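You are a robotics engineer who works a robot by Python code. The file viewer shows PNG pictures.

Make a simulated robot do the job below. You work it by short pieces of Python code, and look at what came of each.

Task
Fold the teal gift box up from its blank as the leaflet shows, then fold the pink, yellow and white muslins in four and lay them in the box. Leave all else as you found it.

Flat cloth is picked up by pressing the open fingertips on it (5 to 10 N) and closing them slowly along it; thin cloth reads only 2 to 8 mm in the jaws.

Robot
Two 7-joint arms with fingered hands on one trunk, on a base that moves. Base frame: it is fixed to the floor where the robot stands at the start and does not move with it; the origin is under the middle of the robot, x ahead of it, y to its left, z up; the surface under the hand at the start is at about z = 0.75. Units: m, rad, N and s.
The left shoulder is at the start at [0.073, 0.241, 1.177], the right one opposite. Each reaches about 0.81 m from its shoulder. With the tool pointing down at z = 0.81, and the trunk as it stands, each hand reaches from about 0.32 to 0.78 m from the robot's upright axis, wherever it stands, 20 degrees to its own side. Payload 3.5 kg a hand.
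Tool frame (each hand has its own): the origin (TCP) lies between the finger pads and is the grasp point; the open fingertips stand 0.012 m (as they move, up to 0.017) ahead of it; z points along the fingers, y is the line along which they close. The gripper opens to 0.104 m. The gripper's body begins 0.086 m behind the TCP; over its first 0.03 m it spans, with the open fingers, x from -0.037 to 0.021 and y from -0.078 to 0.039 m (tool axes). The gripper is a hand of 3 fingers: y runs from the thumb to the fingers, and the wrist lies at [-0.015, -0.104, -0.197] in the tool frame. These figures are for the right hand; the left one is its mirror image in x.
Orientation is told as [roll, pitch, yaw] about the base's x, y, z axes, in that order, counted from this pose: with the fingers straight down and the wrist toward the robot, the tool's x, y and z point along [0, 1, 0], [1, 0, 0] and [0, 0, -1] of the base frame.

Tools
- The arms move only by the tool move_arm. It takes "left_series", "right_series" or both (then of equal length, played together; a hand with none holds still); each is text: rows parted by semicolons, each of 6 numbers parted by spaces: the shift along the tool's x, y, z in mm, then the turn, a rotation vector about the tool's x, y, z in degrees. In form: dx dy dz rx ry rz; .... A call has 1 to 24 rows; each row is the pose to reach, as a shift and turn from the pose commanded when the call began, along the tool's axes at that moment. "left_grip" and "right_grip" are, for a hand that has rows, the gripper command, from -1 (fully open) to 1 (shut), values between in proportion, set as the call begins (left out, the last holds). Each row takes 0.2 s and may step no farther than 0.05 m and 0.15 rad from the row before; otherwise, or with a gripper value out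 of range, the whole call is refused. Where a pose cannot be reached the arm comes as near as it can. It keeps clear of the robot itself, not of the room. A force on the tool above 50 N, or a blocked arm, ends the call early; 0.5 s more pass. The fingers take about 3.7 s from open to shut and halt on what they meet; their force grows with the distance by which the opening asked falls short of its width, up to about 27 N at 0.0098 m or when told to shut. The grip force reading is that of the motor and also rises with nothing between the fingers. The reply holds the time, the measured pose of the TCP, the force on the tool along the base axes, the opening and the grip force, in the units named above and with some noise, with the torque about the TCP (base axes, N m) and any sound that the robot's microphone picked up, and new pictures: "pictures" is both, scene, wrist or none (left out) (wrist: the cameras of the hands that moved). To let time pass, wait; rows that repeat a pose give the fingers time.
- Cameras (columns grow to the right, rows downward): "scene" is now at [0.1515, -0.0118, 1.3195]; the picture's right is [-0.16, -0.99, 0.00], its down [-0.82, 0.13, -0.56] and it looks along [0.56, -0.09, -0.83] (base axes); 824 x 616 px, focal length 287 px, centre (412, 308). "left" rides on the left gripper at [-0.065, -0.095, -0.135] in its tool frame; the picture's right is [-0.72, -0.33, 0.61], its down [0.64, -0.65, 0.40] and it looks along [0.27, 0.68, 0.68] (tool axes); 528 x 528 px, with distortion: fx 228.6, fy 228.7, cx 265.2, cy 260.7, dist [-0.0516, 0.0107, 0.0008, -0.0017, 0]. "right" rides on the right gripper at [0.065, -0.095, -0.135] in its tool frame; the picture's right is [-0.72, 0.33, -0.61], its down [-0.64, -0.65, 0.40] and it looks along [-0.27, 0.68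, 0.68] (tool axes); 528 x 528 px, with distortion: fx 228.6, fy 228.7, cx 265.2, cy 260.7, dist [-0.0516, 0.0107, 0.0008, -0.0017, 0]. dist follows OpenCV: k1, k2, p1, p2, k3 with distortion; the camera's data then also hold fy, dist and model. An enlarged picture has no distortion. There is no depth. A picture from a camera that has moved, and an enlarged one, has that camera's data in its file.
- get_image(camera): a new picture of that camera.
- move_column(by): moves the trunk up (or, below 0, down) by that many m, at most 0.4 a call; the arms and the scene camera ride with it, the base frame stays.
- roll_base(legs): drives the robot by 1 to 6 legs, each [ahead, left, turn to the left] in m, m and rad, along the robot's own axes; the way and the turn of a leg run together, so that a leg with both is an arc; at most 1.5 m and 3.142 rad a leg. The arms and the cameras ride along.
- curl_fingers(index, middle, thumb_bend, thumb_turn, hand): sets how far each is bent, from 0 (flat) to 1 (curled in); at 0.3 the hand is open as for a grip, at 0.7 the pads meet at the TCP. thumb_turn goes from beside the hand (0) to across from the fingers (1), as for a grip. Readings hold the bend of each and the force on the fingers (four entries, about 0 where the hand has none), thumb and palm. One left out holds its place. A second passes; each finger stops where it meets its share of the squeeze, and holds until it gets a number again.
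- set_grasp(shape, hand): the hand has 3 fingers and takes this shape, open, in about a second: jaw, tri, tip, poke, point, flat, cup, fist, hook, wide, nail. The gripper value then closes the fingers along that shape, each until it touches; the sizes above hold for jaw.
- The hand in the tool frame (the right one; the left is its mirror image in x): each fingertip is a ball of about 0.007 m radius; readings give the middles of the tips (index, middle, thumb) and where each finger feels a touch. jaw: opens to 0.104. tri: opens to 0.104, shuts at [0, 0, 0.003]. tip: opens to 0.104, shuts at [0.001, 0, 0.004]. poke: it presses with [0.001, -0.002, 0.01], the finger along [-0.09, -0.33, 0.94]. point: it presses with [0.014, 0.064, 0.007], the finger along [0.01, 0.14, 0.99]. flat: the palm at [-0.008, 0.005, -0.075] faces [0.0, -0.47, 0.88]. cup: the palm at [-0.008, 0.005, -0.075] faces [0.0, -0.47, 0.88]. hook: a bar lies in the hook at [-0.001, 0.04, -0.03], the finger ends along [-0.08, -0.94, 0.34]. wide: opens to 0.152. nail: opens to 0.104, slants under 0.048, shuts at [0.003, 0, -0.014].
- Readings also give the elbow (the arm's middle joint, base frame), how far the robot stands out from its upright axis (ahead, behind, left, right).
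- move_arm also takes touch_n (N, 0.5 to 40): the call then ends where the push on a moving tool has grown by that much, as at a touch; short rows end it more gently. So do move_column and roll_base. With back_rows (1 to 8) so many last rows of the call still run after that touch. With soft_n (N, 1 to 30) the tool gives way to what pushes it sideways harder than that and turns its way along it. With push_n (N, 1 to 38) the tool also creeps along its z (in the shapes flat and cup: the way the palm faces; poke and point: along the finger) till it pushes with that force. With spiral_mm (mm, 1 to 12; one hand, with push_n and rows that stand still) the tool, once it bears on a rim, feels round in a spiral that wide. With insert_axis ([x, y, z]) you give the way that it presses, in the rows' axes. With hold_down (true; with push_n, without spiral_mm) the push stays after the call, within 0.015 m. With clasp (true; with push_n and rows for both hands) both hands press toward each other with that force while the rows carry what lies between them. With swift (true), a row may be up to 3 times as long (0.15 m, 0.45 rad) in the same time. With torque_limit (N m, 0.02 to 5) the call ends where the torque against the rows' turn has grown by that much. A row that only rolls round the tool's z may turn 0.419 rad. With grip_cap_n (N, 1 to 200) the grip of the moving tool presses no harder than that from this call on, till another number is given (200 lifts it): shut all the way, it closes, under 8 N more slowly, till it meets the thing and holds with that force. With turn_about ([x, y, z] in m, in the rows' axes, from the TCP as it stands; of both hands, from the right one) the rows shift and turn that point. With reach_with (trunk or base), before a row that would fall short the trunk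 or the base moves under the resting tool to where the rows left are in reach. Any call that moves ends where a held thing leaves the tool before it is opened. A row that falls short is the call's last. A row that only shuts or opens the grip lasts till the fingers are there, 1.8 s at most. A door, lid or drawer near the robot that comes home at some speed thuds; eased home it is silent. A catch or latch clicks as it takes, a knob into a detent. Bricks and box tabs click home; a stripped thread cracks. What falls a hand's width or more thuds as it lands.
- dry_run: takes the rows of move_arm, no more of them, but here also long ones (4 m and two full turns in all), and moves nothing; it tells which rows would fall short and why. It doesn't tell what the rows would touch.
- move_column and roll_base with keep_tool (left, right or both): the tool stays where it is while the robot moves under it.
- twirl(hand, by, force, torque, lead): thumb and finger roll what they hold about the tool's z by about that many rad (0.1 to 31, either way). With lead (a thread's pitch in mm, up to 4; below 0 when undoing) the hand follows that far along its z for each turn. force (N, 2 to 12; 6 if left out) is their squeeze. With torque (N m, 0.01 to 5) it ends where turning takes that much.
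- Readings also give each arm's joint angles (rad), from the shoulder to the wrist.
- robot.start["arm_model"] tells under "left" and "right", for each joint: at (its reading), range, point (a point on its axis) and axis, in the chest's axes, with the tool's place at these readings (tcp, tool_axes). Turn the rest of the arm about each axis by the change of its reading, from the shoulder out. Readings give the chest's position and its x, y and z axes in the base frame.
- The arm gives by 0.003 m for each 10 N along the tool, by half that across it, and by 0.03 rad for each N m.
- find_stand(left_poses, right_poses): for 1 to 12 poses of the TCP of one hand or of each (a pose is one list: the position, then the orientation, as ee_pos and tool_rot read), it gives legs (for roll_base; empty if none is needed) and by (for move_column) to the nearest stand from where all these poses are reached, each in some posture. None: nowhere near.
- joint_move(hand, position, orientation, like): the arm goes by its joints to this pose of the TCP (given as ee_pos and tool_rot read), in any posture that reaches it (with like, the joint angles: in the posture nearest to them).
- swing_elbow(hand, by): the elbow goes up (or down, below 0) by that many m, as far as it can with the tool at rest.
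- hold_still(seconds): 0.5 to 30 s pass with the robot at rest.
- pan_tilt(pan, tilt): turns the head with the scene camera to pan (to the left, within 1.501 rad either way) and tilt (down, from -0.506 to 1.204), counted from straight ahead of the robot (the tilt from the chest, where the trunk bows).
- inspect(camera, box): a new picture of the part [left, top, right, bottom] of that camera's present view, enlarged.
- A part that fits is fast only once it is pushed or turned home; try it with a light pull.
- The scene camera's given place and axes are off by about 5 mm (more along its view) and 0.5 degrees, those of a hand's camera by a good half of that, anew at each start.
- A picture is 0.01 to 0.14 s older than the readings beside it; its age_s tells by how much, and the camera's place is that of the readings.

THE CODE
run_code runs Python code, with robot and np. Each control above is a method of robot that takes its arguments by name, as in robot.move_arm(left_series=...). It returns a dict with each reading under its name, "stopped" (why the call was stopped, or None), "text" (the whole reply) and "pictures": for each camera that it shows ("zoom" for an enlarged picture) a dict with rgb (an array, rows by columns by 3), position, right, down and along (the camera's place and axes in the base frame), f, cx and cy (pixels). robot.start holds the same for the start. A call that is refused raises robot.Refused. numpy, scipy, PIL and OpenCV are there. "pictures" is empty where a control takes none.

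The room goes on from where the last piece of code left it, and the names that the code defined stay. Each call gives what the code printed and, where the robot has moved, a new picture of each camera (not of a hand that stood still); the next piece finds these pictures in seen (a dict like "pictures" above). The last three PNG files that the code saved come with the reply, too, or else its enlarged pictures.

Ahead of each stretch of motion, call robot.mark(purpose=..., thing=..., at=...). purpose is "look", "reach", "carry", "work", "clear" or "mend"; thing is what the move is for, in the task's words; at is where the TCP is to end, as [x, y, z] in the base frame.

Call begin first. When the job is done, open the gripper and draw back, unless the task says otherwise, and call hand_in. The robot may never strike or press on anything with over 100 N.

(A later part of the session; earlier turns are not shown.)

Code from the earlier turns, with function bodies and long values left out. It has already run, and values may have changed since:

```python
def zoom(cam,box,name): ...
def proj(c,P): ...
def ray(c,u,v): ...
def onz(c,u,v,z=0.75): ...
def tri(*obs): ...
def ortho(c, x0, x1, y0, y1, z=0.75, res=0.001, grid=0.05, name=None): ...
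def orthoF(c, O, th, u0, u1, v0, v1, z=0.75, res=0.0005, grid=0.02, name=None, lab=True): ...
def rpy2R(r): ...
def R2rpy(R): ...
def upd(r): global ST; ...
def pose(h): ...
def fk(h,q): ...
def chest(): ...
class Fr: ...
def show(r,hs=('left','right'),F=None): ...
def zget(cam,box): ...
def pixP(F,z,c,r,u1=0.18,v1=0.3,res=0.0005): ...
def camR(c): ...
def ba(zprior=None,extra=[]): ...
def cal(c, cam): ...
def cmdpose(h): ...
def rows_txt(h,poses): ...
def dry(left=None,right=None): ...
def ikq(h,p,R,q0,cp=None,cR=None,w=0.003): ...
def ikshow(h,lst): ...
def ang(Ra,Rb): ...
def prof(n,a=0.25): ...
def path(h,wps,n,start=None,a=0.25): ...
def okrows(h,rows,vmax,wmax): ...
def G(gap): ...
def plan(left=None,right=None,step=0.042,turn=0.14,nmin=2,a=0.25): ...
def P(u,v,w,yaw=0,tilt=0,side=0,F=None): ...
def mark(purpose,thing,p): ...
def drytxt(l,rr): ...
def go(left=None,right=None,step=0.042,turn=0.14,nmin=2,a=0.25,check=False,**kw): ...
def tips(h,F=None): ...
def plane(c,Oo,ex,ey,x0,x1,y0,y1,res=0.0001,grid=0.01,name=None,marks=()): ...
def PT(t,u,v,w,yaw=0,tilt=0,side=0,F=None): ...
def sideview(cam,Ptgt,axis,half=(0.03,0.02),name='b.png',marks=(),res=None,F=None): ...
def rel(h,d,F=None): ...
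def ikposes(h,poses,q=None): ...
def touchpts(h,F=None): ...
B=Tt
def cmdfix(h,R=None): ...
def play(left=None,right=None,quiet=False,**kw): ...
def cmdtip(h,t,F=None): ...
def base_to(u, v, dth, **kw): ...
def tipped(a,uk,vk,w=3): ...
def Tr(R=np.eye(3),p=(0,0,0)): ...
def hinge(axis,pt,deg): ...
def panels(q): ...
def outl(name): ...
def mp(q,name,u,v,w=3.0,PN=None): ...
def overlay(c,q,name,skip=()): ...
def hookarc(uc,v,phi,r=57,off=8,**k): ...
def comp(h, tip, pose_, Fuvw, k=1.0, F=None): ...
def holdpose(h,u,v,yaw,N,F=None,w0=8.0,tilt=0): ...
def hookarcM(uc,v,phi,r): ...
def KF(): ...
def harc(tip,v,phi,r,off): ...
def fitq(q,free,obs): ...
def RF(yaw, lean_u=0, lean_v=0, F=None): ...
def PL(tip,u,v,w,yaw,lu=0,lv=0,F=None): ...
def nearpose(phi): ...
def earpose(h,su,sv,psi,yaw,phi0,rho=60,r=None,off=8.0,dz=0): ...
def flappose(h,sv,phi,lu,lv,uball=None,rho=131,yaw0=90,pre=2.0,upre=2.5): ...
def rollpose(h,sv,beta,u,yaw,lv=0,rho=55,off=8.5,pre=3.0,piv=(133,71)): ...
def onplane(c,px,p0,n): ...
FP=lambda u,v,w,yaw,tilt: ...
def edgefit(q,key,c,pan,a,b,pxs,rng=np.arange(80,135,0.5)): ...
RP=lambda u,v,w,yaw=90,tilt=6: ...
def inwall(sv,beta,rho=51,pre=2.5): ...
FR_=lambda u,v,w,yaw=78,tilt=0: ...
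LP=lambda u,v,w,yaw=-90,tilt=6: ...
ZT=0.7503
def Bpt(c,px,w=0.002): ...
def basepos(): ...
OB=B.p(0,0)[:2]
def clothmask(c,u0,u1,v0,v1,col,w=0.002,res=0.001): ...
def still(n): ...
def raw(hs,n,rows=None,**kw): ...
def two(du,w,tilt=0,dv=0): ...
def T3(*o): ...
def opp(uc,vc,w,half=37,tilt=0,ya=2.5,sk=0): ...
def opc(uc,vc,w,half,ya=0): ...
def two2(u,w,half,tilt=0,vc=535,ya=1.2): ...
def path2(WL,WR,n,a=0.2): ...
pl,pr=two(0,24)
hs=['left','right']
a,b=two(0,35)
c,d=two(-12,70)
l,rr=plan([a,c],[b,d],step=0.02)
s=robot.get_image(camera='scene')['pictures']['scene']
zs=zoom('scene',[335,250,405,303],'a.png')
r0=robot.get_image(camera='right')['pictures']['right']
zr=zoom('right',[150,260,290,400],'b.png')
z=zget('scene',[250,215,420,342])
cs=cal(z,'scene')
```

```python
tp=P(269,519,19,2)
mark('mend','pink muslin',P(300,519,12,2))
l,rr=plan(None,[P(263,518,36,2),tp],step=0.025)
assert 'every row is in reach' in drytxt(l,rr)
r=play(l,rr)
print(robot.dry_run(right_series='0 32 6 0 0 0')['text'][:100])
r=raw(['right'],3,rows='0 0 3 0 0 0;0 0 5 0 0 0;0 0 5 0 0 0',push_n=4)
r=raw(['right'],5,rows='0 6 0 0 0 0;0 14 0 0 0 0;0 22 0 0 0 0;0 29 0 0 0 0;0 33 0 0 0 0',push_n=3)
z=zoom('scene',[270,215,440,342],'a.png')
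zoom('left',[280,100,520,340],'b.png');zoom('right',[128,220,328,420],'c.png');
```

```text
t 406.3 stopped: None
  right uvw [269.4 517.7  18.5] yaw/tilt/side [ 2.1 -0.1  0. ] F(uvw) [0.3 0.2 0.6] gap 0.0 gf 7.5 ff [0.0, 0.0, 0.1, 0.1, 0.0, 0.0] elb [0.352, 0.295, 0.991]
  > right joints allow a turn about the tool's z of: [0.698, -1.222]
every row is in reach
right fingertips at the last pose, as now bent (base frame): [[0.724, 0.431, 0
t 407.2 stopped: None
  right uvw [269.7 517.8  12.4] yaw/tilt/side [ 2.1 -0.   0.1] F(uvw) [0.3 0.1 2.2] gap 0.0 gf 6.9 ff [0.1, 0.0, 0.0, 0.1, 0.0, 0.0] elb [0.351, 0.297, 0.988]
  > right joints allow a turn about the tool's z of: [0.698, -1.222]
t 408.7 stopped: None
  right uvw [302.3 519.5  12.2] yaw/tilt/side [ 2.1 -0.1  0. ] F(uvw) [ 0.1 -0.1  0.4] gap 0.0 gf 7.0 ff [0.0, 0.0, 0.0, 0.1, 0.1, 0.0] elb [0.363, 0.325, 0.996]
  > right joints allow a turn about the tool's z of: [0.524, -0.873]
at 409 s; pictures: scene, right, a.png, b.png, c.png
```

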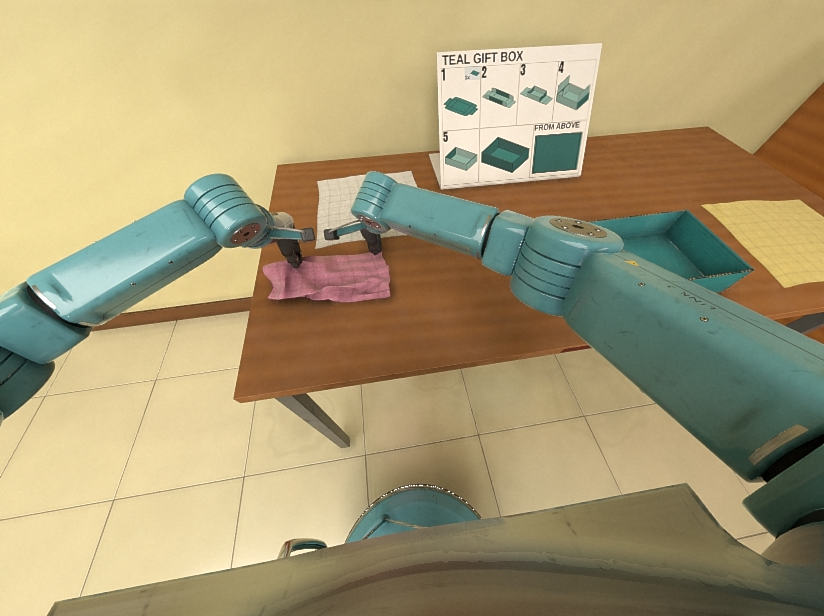

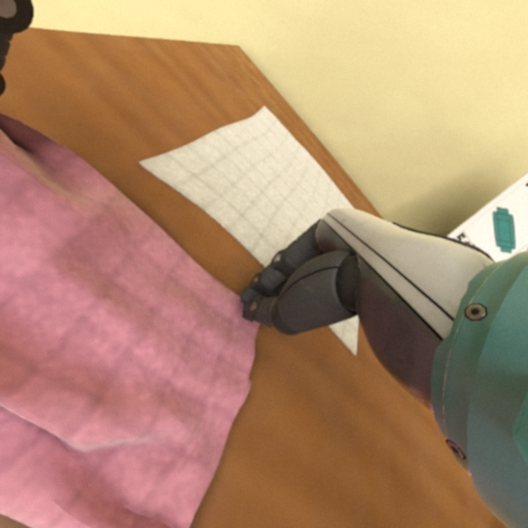

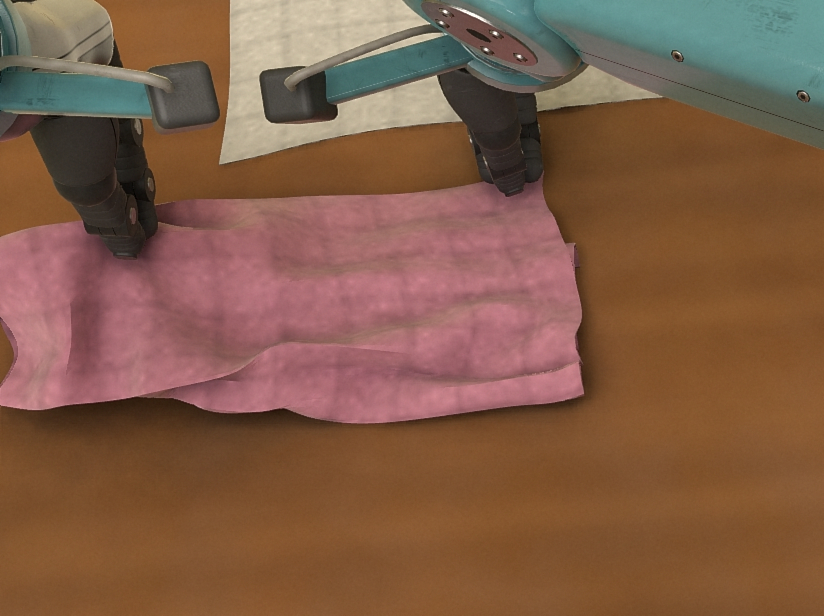

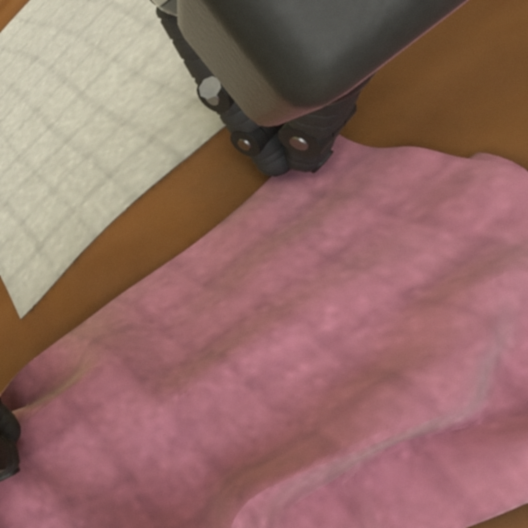

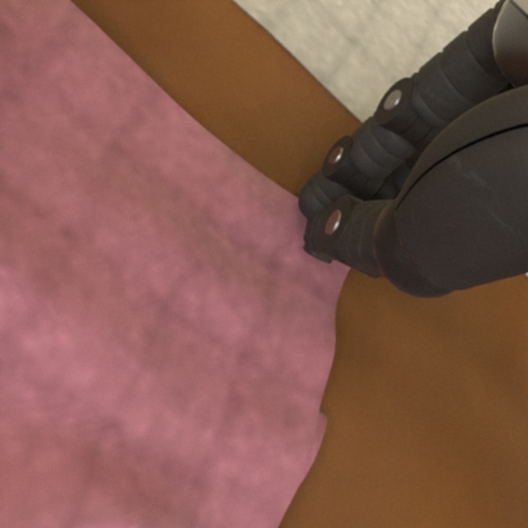

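```python
cmdfix('right',P(0,0,0,2)[1])
mark('mend','pink muslin',P(282,521,12,2))
l,rr=plan(None,[P(302,519.5,24,2)],step=0.012); r=play(l,rr,quiet=True)
l,rr=plan(None,[P(282,521,24,2)],step=0.008,nmin=5); r=play(l,rr,right_grip=G(0.027))
s=robot.get_image(camera='scene')['pictures']['scene']
z=zoom('scene',[270,215,440,342],'a.png'); z['parent']=s; cs=cal(z,'scene')
orthoF(cs,OB,B.th,0.14,0.35,0.46,0.78,z=ZT+0.003,res=0.0003,name='b.png');zoom('right',[128,220,328,420],'c.png');print(tips('right').round())
```

```text
t 411.3 stopped: None
  right uvw [281.3 520.3  23.8] yaw/tilt/side [ 2.1 -0.   0.1] F(uvw) [0.8 0.4 0.5] gap 0.0273 gf 0.0 ff [0.1, 0.0, 0.0, 0.0, 0.0, 0.0] elb [0.356, 0.305, 0.993]
  > right joints allow a turn about the tool's z of: [0.698, -1.222]
[[302. 527.  20.]
 [303. 510.  19.]
 [260. 520.  21.]]
at 411 s; pictures: scene, right, a.png, b.png, c.png
```

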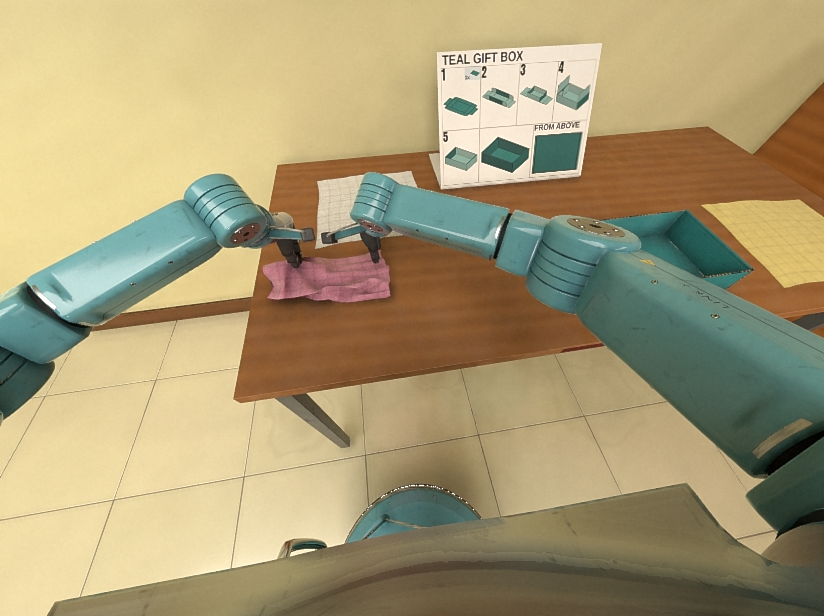

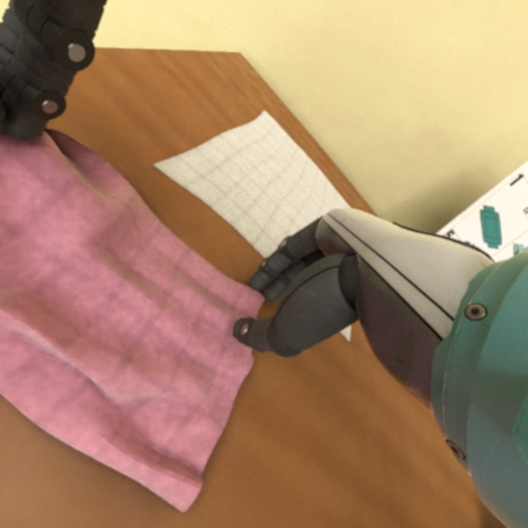

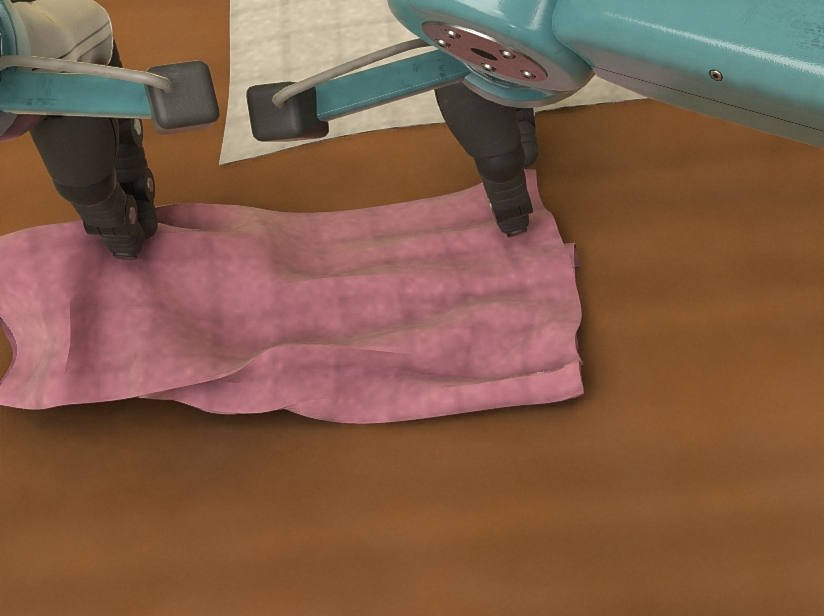

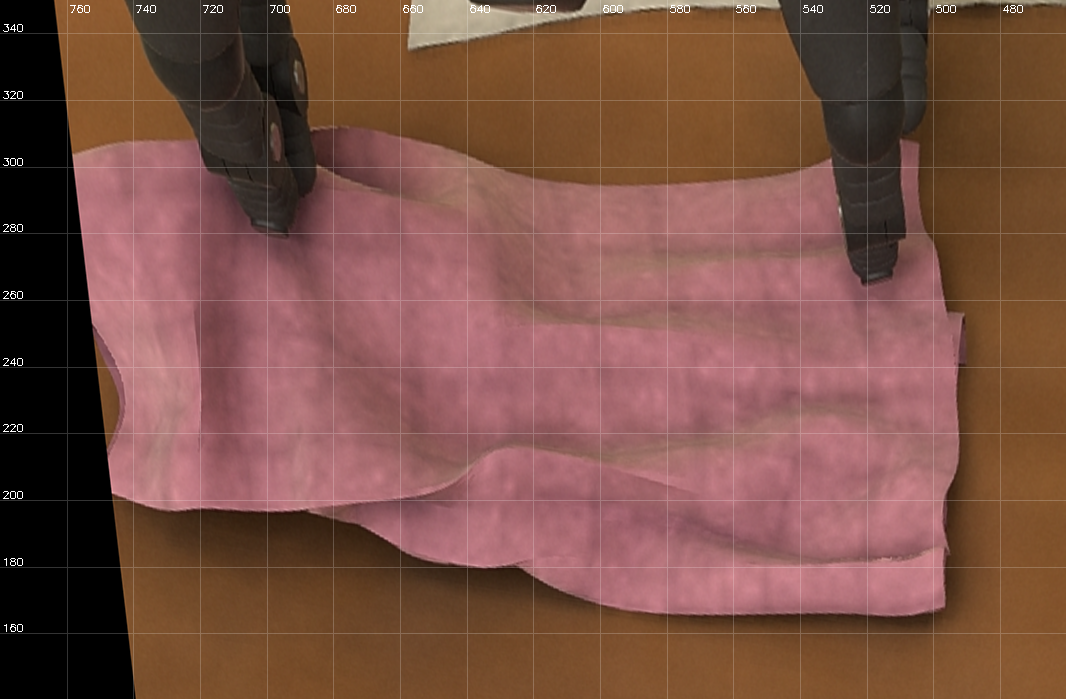

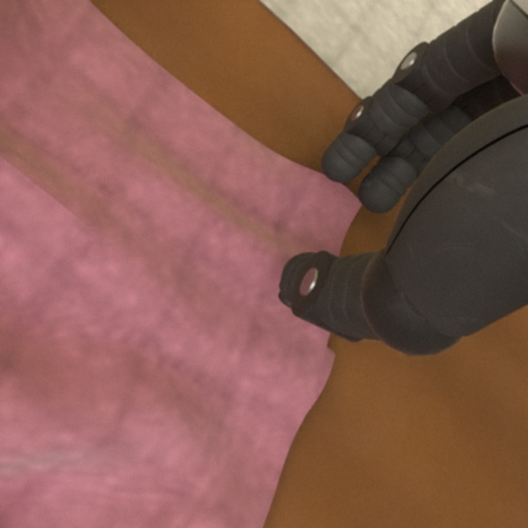

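```python
l,rr=plan(None,[P(278,523,17,2,-3)],step=0.006); r=play(l,rr,quiet=True)
r=raw(['right'],3,rows='0 0 2 0 0 0;0 0 4 0 0 0;0 0 4 0 0 0',push_n=5)
print(tips('right').round())
r=raw(['right'],2,push_n=5,right_grip=1,grip_cap_n=7)
cmdfix('right',pose('right')[1])
l,rr=plan(None,[P(276,522,32,2,-2),P(262,515,62,2)],step=0.02)
r=play(l,rr)
z=zoom('scene',[250,205,440,347],'a.png')
zoom('left',[200,100,528,428],'b.png');zoom('right',[48,180,328,460],'c.png');
```

```text
t 413.1 stopped: None
  right uvw [278.1 523.2  13.1] yaw/tilt/side [ 2.2 -2.6  0.2] F(uvw) [1.  0.1 5.3] gap 0.0276 gf 0.2 ff [0.0, 0.0, 0.0, 0.0, 0.0, 0.0] elb [0.358, 0.314, 0.991]
  > right joints allow a turn about the tool's z of: [0.698, -1.047]
[[298. 530.   8.]
 [299. 513.   8.]
 [257. 522.  11.]]
t 415.4 stopped: None
  right uvw [277.7 523.3  12.7] yaw/tilt/side [ 2.1 -2.9  0.1] F(uvw) [ 1.  -0.3  4.7] gap 0.0 gf 7.0 ff [0.1, 0.0, 0.0, 0.1, 0.0, 0.0] elb [0.358, 0.315, 0.991]
  > left_mean force: [0.44, -0.18, -1.35]
  > right_mean force: [0.76, -0.7, 4.75]
  > right joints allow a turn about the tool's z of: [0.698, -1.047]
t 417.4 stopped: None
  right uvw [261.7 515.3  62.9] yaw/tilt/side [ 2.1 -0.3  0.1] F(uvw) [0.5 0.1 0.4] gap 0.0 gf 2.8 ff [0.0, 0.0, 0.0, 0.0, 0.0, 0.1] elb [0.352, 0.283, 1.003]
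  > right joints allow a turn about the tool's z of: [0.873, -1.396]
at 418 s; pictures: scene, right, a.png, b.png, c.png
```

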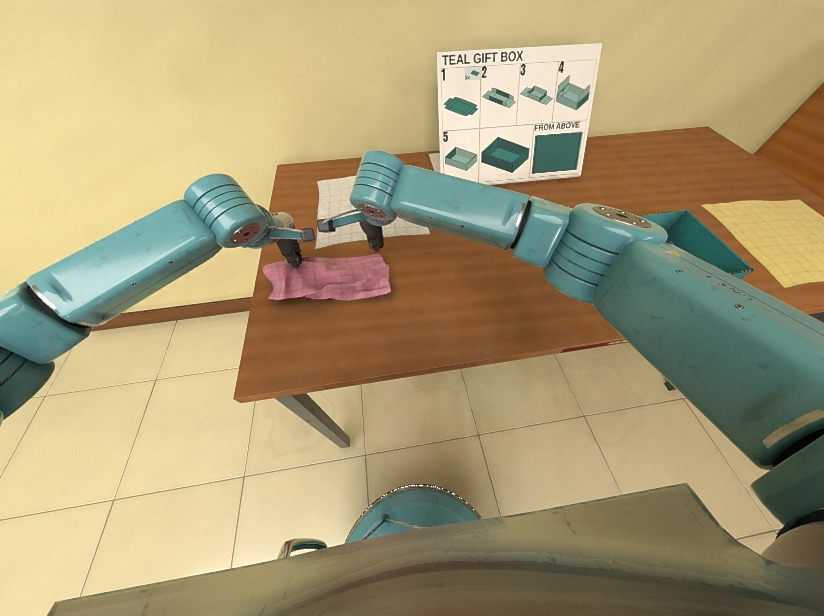

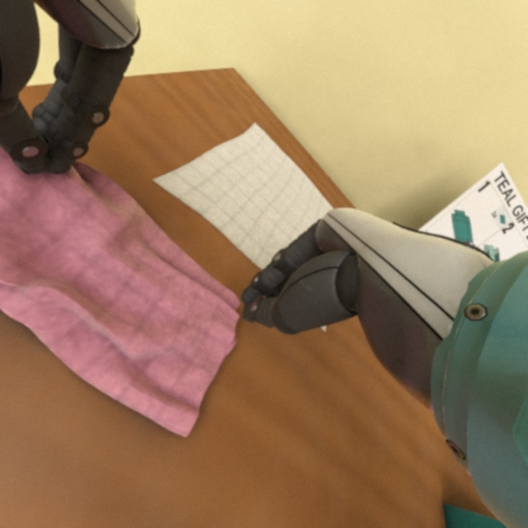

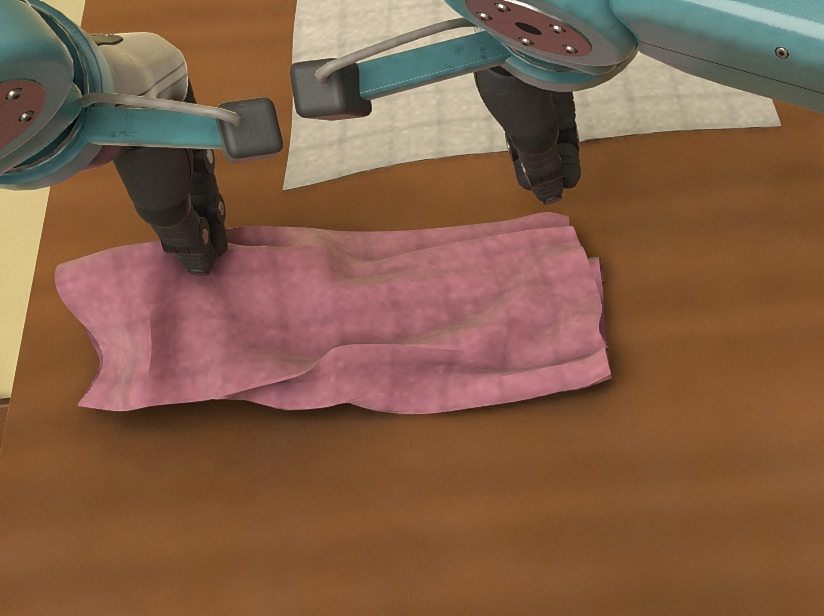

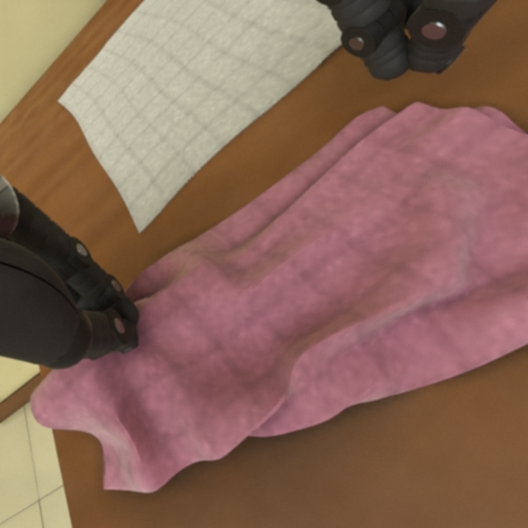

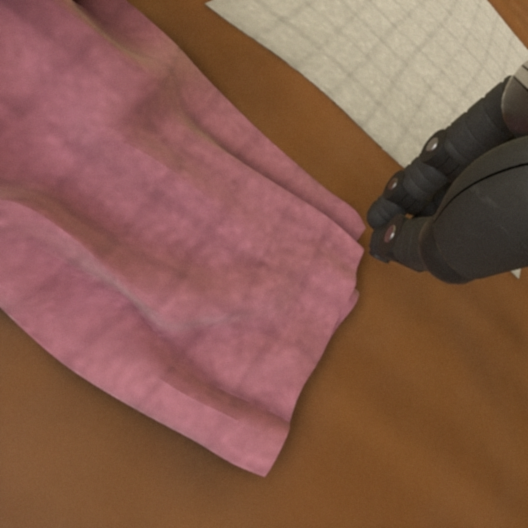

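```python
s=robot.get_image(camera='scene')['pictures']['scene']
zs=zoom('scene',[335,240,415,300],'a.png'); zs['parent']=s; cs2=cal(zs,'scene')
r0=robot.get_image(camera='right')['pictures']['right']
zr=zoom('right',[160,240,280,360],'b.png'); zr['parent']=r0; cr=cal(zr,'right')
z=zget('scene',[250,205,440,347]); z['parent']=s; cs=cal(z,'scene')
orthoF(cs,OB,B.th,0.14,0.35,0.46,0.78,z=ZT+0.003,res=0.0003,name='c.png');
```

```text
at 420 s; pictures: a.png, b.png, c.png
```

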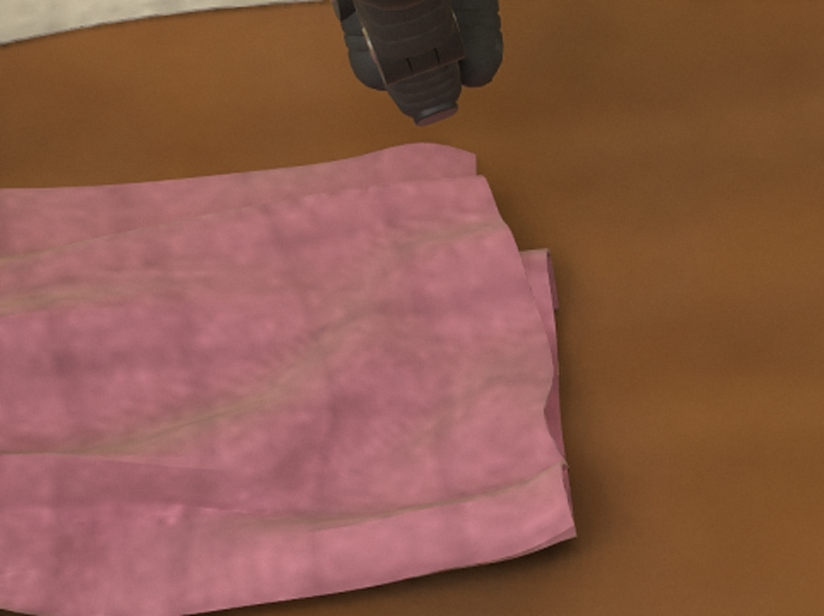

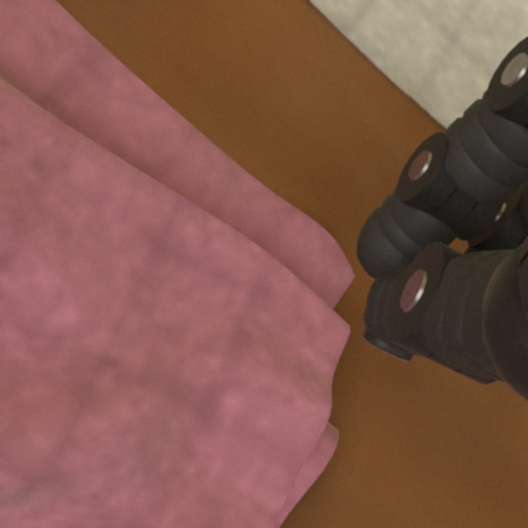

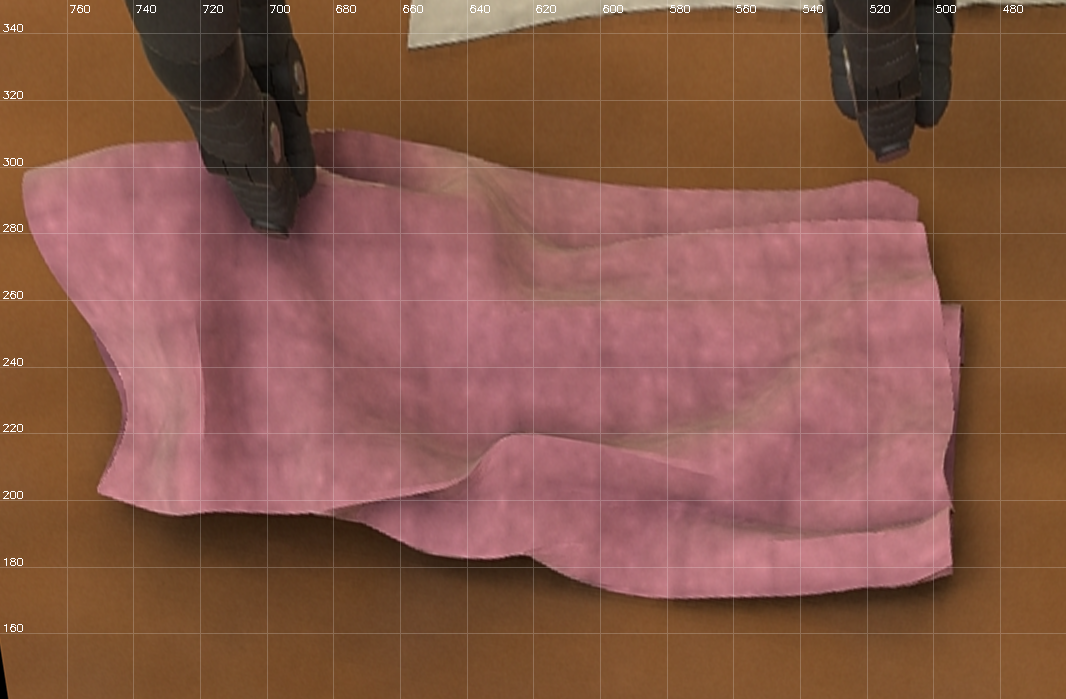

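```python
mark('mend','pink muslin',P(259,526,12,2))
l,rr=plan(None,[P(259,524,40,2,-2),P(259,526,22,2,-3)],step=0.008,nmin=7); r=play(l,rr,right_grip=G(0.042))
print(tips('right').round())
r=raw(['right'],4,rows='0 0 4 0 0 0;0 0 7 0 0 0;0 0 8 0 0 0;0 0 8 0 0 0',push_n=4)
print(tips('right').round())
zoom('left',[300,120,528,348],'b.png');zoom('right',[128,220,328,420],'c.png');
```

```text
t 421.7 stopped: None
  right uvw [259.4 527.1  22.8] yaw/tilt/side [ 2.2 -2.8  0.2] F(uvw) [ 0.7 -0.2  0.6] gap 0.0418 gf 0.0 ff [0.0, 0.1, 0.0, 0.1, 0.1, 0.0] elb [0.353, 0.304, 0.987]
  > right joints allow a turn about the tool's z of: [0.524, -1.222]
[[287. 534.  17.]
 [287. 517.  17.]
 [231. 526.  21.]]
t 422.6 stopped: None
  right uvw [259.2 526.7  13.6] yaw/tilt/side [ 2.2 -2.7  0.2] F(uvw) [1.  0.6 3.1] gap 0.0418 gf 0.1 ff [0.0, 0.1, 0.0, 0.0, 0.1, 0.1] elb [0.352, 0.306, 0.983]
  > right joints allow a turn about the tool's z of: [0.524, -1.222]
[[287. 534.   8.]
 [287. 517.   8.]
 [231. 526.  12.]]
at 423 s; pictures: scene, right, b.png, c.png
```

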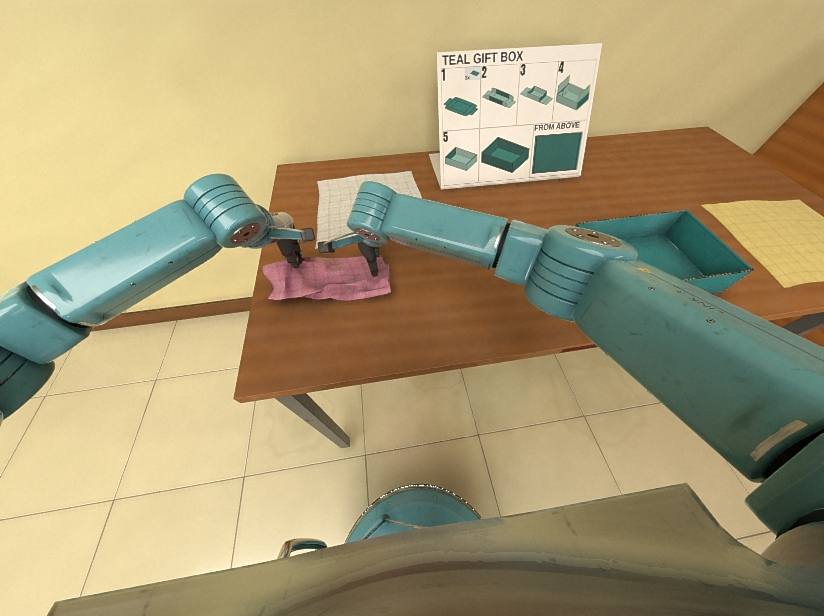

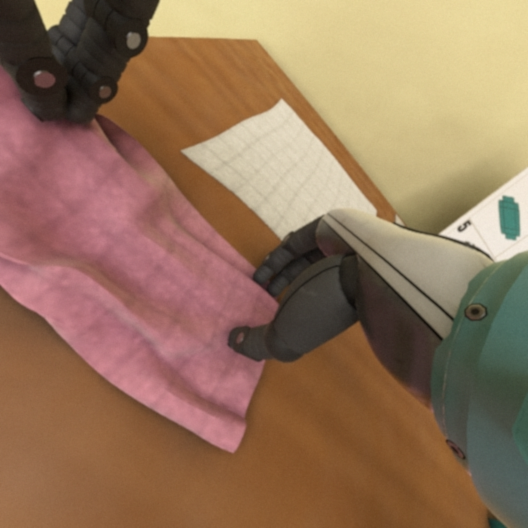

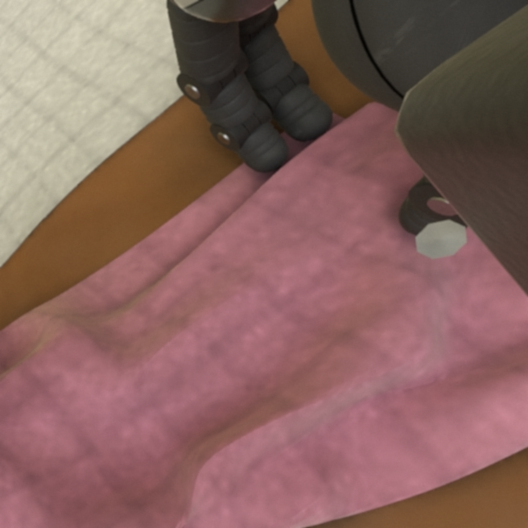

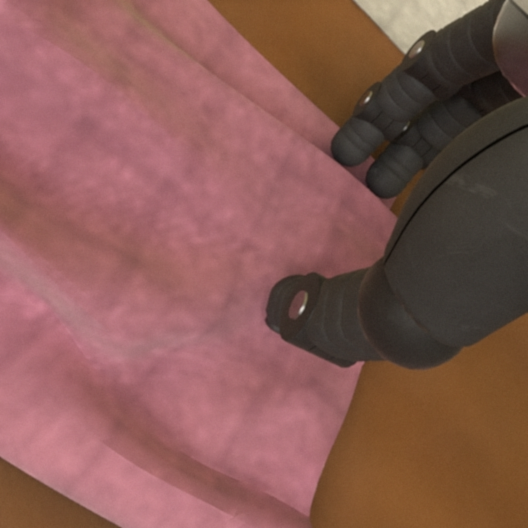

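```python
r=raw(['right'],2,push_n=5,right_grip=1,grip_cap_n=7)
print(tips('right').round())
zoom('scene',[335,230,415,290],'a.png');zoom('left',[300,120,528,348],'b.png');zoom('right',[128,220,328,420],'c.png');
```

```text
t 425.4 stopped: None
  right uvw [258.6 526.9  13.7] yaw/tilt/side [ 2.2 -3.2 -0.2] F(uvw) [-0.1 -0.3  5.1] gap 0.0 gf 6.9 ff [0.1, 0.0, 0.0, 0.0, 0.0, 0.0] elb [0.353, 0.308, 0.984]
  > left_mean force: [0.46, -0.23, -0.94]
  > right_mean force: [-0.16, 0.22, 5.3]
  > right joints allow a turn about the tool's z of: [0.524, -1.222]
[[264. 534.   9.]
 [262. 515.   8.]
 [248. 526.  10.]]
at 425 s; pictures: scene, right, a.png, b.png, c.png
```

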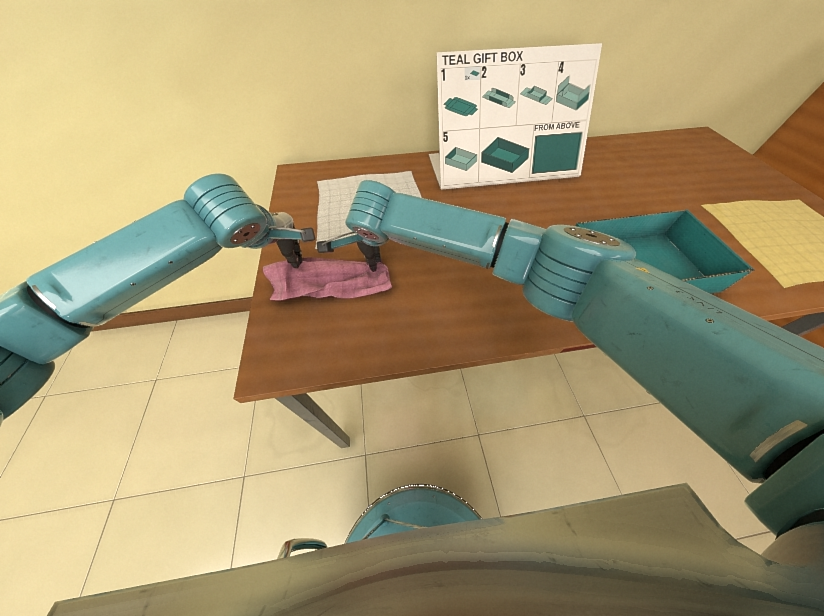

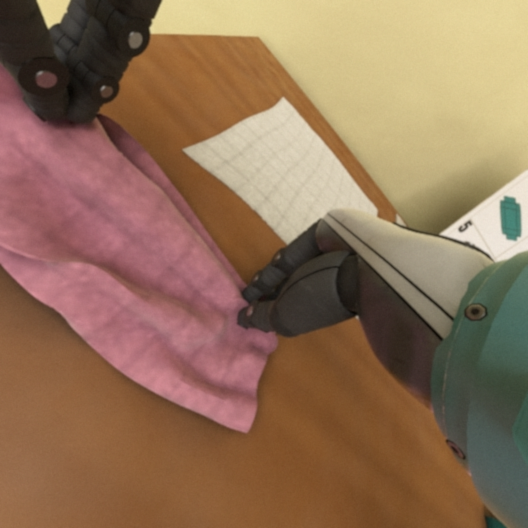

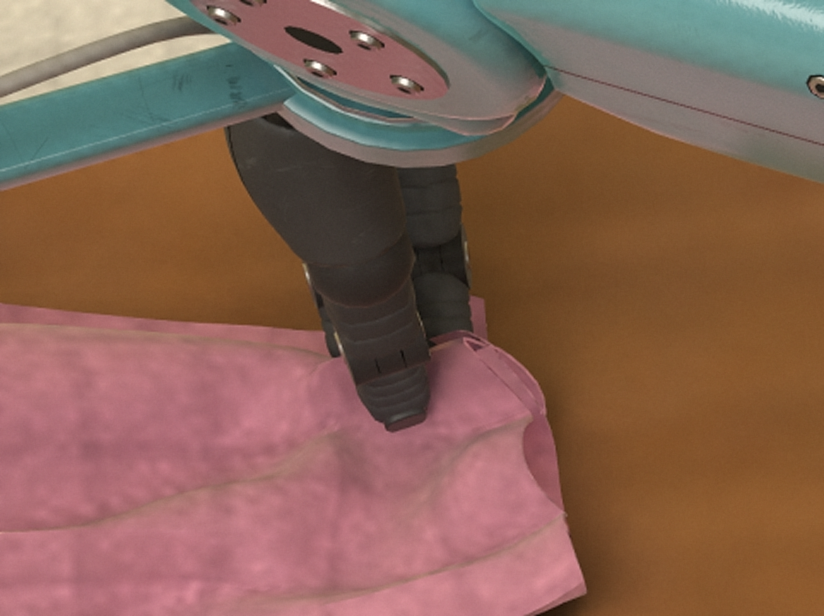

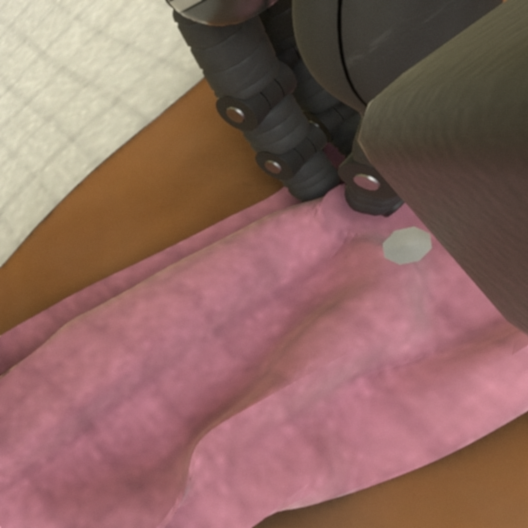

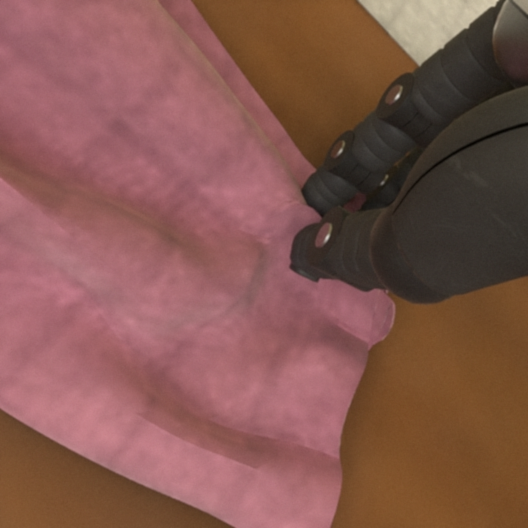

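```python
cmdfix('right',pose('right')[1])
l,rr=plan([P(245,680,65,2),P(235,682,110,2)],[P(256,523,45,2,-1),P(235,516,110,2)],step=0.03)
assert 'every row is in reach' in drytxt(l,rr)
r=play(l,rr)
z=zoom('scene',[240,195,440,345],'a.png')
zoom('left',[200,150,528,478],'b.png');zoom('right',[0,150,328,478],'c.png');
```

```text
t 426.9 stopped: None
  left uvw [235.1 681.6 109.6] yaw/tilt/side [ 2.3 -0.2  0.3] F(uvw) [ 0.5 -0.9 -0.5] gap 0.0 gf 7.2 ff [0.1, 0.1, 0.0, 0.0, 0.1, 0.0] elb [0.529, 0.908, 1.011]
  right uvw [234.9 516.1 109.7] yaw/tilt/side [1.8 0.1 0.2] F(uvw) [ 0.6  0.9 -0.1] gap 0.0 gf 7.2 ff [0.0, 0.0, 0.0, 0.1, 0.1, 0.0] elb [0.35, 0.269, 1.016]
  > left joints allow a turn about the tool's z of: [2.094, -1.92]
  > right joints allow a turn about the tool's z of: [1.222, -1.745]
at 427 s; pictures: scene, right, left, a.png, b.png, c.png
```

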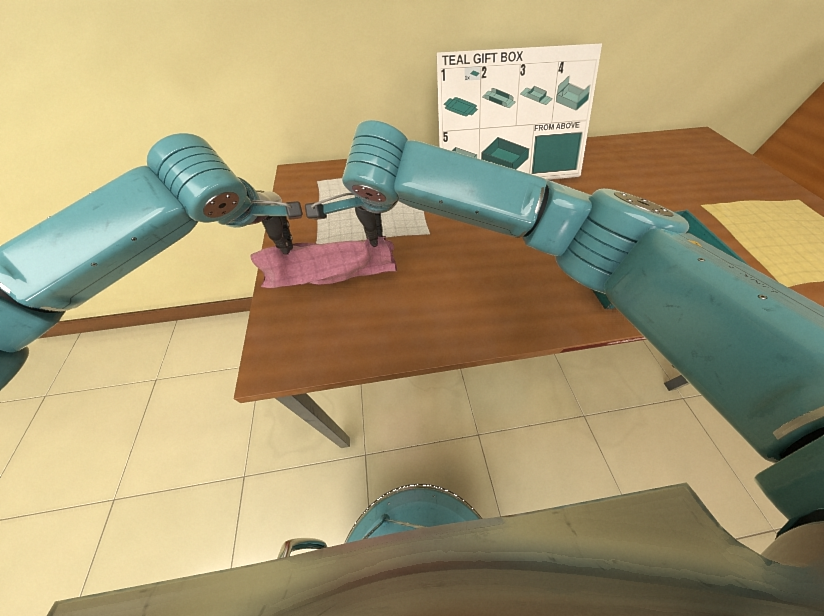

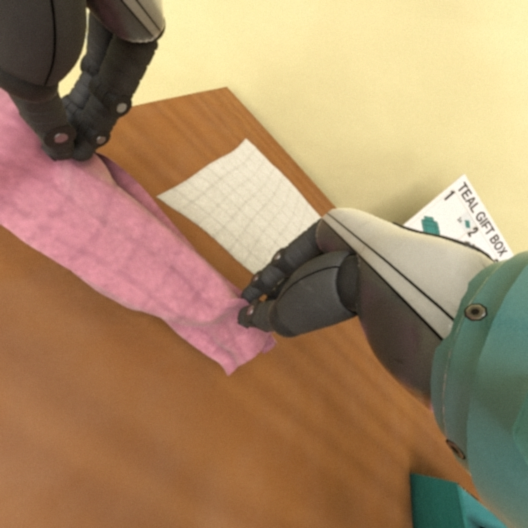

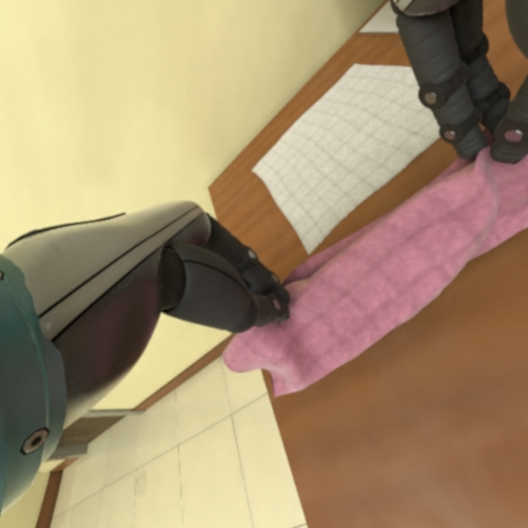

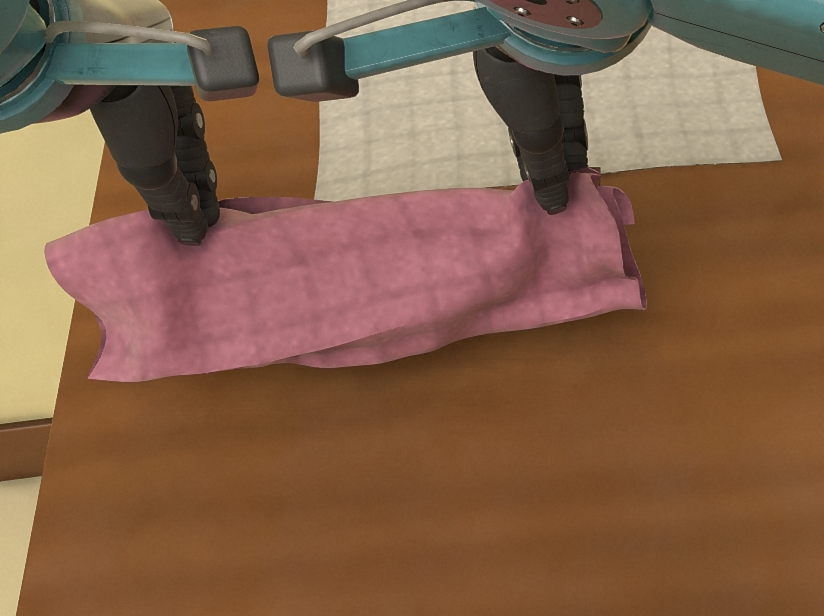

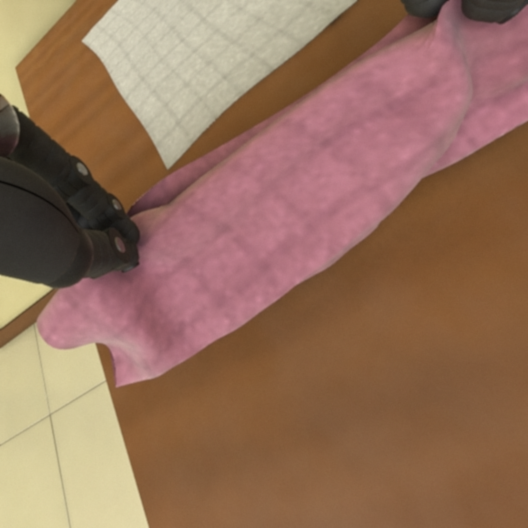

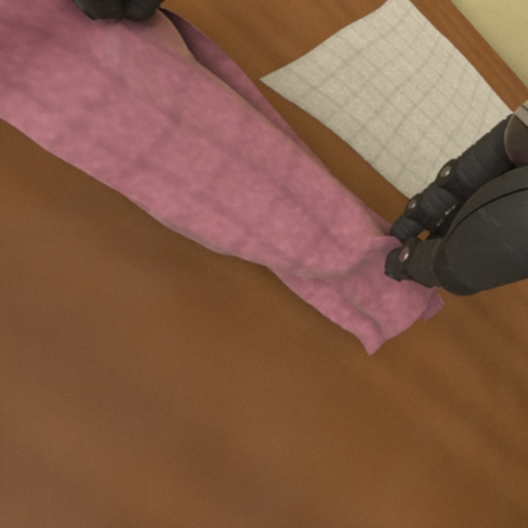

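```python
WL=[P(200,670,190,2),P(110,640,285,2)];WR=[P(200,503,190,2),P(110,472,285,2)]
mark('mend','pink muslin',WR[-1])
l,rr=path2(WL,WR,8)
print(okrows('left',l,.05,.15),drytxt(l,rr)[:200])
assert 'every row is in reach' in drytxt(l,rr)
r=play(l,rr)
z=zoom('scene',[200,150,500,375],'a.png')
```

```text
True every row is in reach
left fingertips at the last pose, as now bent (base frame): [[0.578, 0.595, 1.031], [0.585, 0.61, 1.031], [0.572, 0.603, 1.032]]
right fingertips at the last pose, as now bent (b
t 429.5 stopped: None
  left uvw [110.6 638.1 284.7] yaw/tilt/side [ 2.3 -0.1  0.3] F(uvw) [ 0.5 -0.7 -0.7] gap 0.0 gf 6.6 ff [0.1, 0.0, 0.1, 0.0, 0.1, 0.1] elb [0.539, 0.904, 1.143]
  right uvw [108.8 472.  284.6] yaw/tilt/side [1.8 0.2 0.2] F(uvw) [0.7 1.4 0.1] gap 0.0 gf 7.2 ff [0.1, 0.1, 0.1, 0.0, 0.0, 0.0] elb [0.322, 0.211, 1.152]
  > left joints allow a turn about the tool's z of: [3.665, -2.269]
  > right joints allow a turn about the tool's z of: [2.269, -2.967]
at 430 s; pictures: scene, right, left, a.png
```

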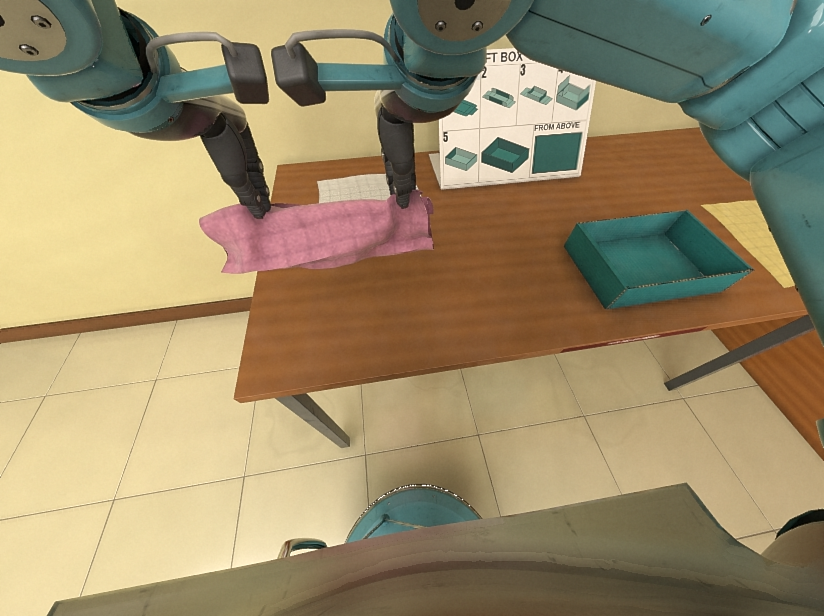

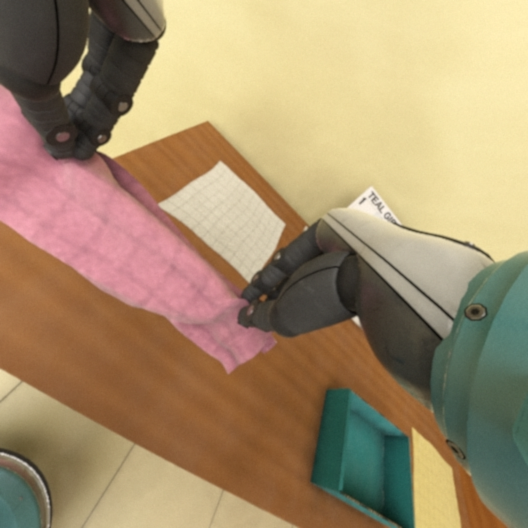

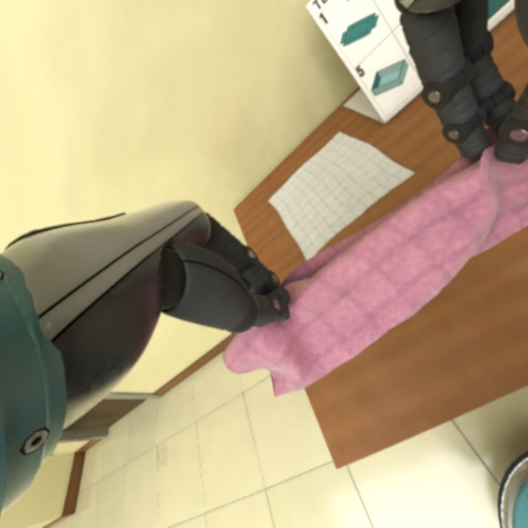

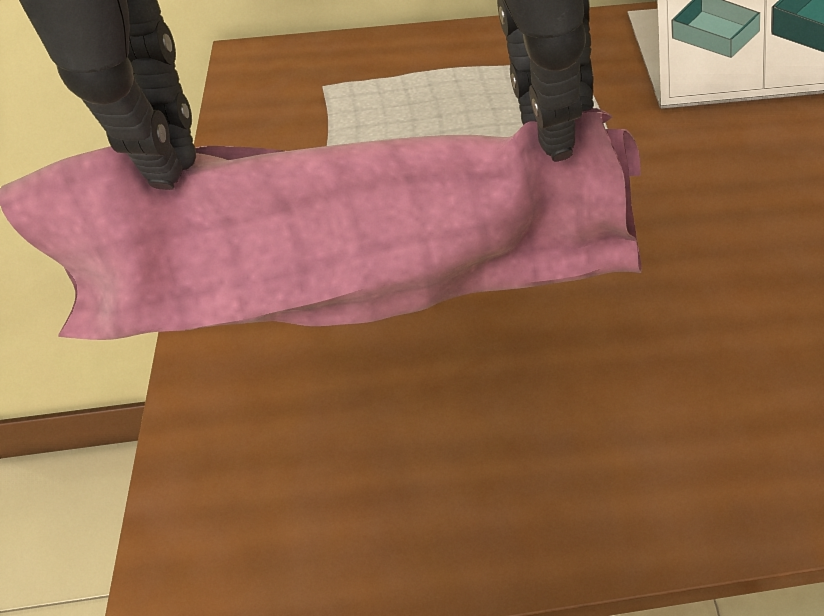

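```python
mark('mend','pink muslin',P(120,480,335,2))
l,rr=plan([P(112,645,295,2),P(100,700,310,-5)],[P(115,476,310,2),P(125,480,335,2)],step=0.014,nmin=7)
assert 'every row is in reach' in drytxt(l,rr)
r=play(l,rr,left_grip=G(0.05))
z=zoom('scene',[250,130,550,355],'a.png')
```

```text
t 431.7 stopped: None
  left uvw [100.8 698.2 309.8] yaw/tilt/side [-4.6 -0.   0.2] F(uvw) [ 0.3  0.1 -1.3] gap 0.0512 gf 0.0 ff [0.1, 0.0, 0.0, 0.0, 0.1, 0.1] elb [0.513, 0.975, 1.15]
  right uvw [124.4 480.1 334.2] yaw/tilt/side [ 1.9 -0.   0.1] F(uvw) [ 0.5 -0.1 -0.2] gap 0.0 gf 6.8 ff [0.1, 0.0, 0.1, 0.0, 0.0, 0.1] elb [0.314, 0.224, 1.202]
  > left joints allow a turn about the tool's z of: [3.491, -2.443]
  > right joints allow a turn about the tool's z of: [1.745, -2.443]
at 432 s; pictures: scene, right, left, a.png
```

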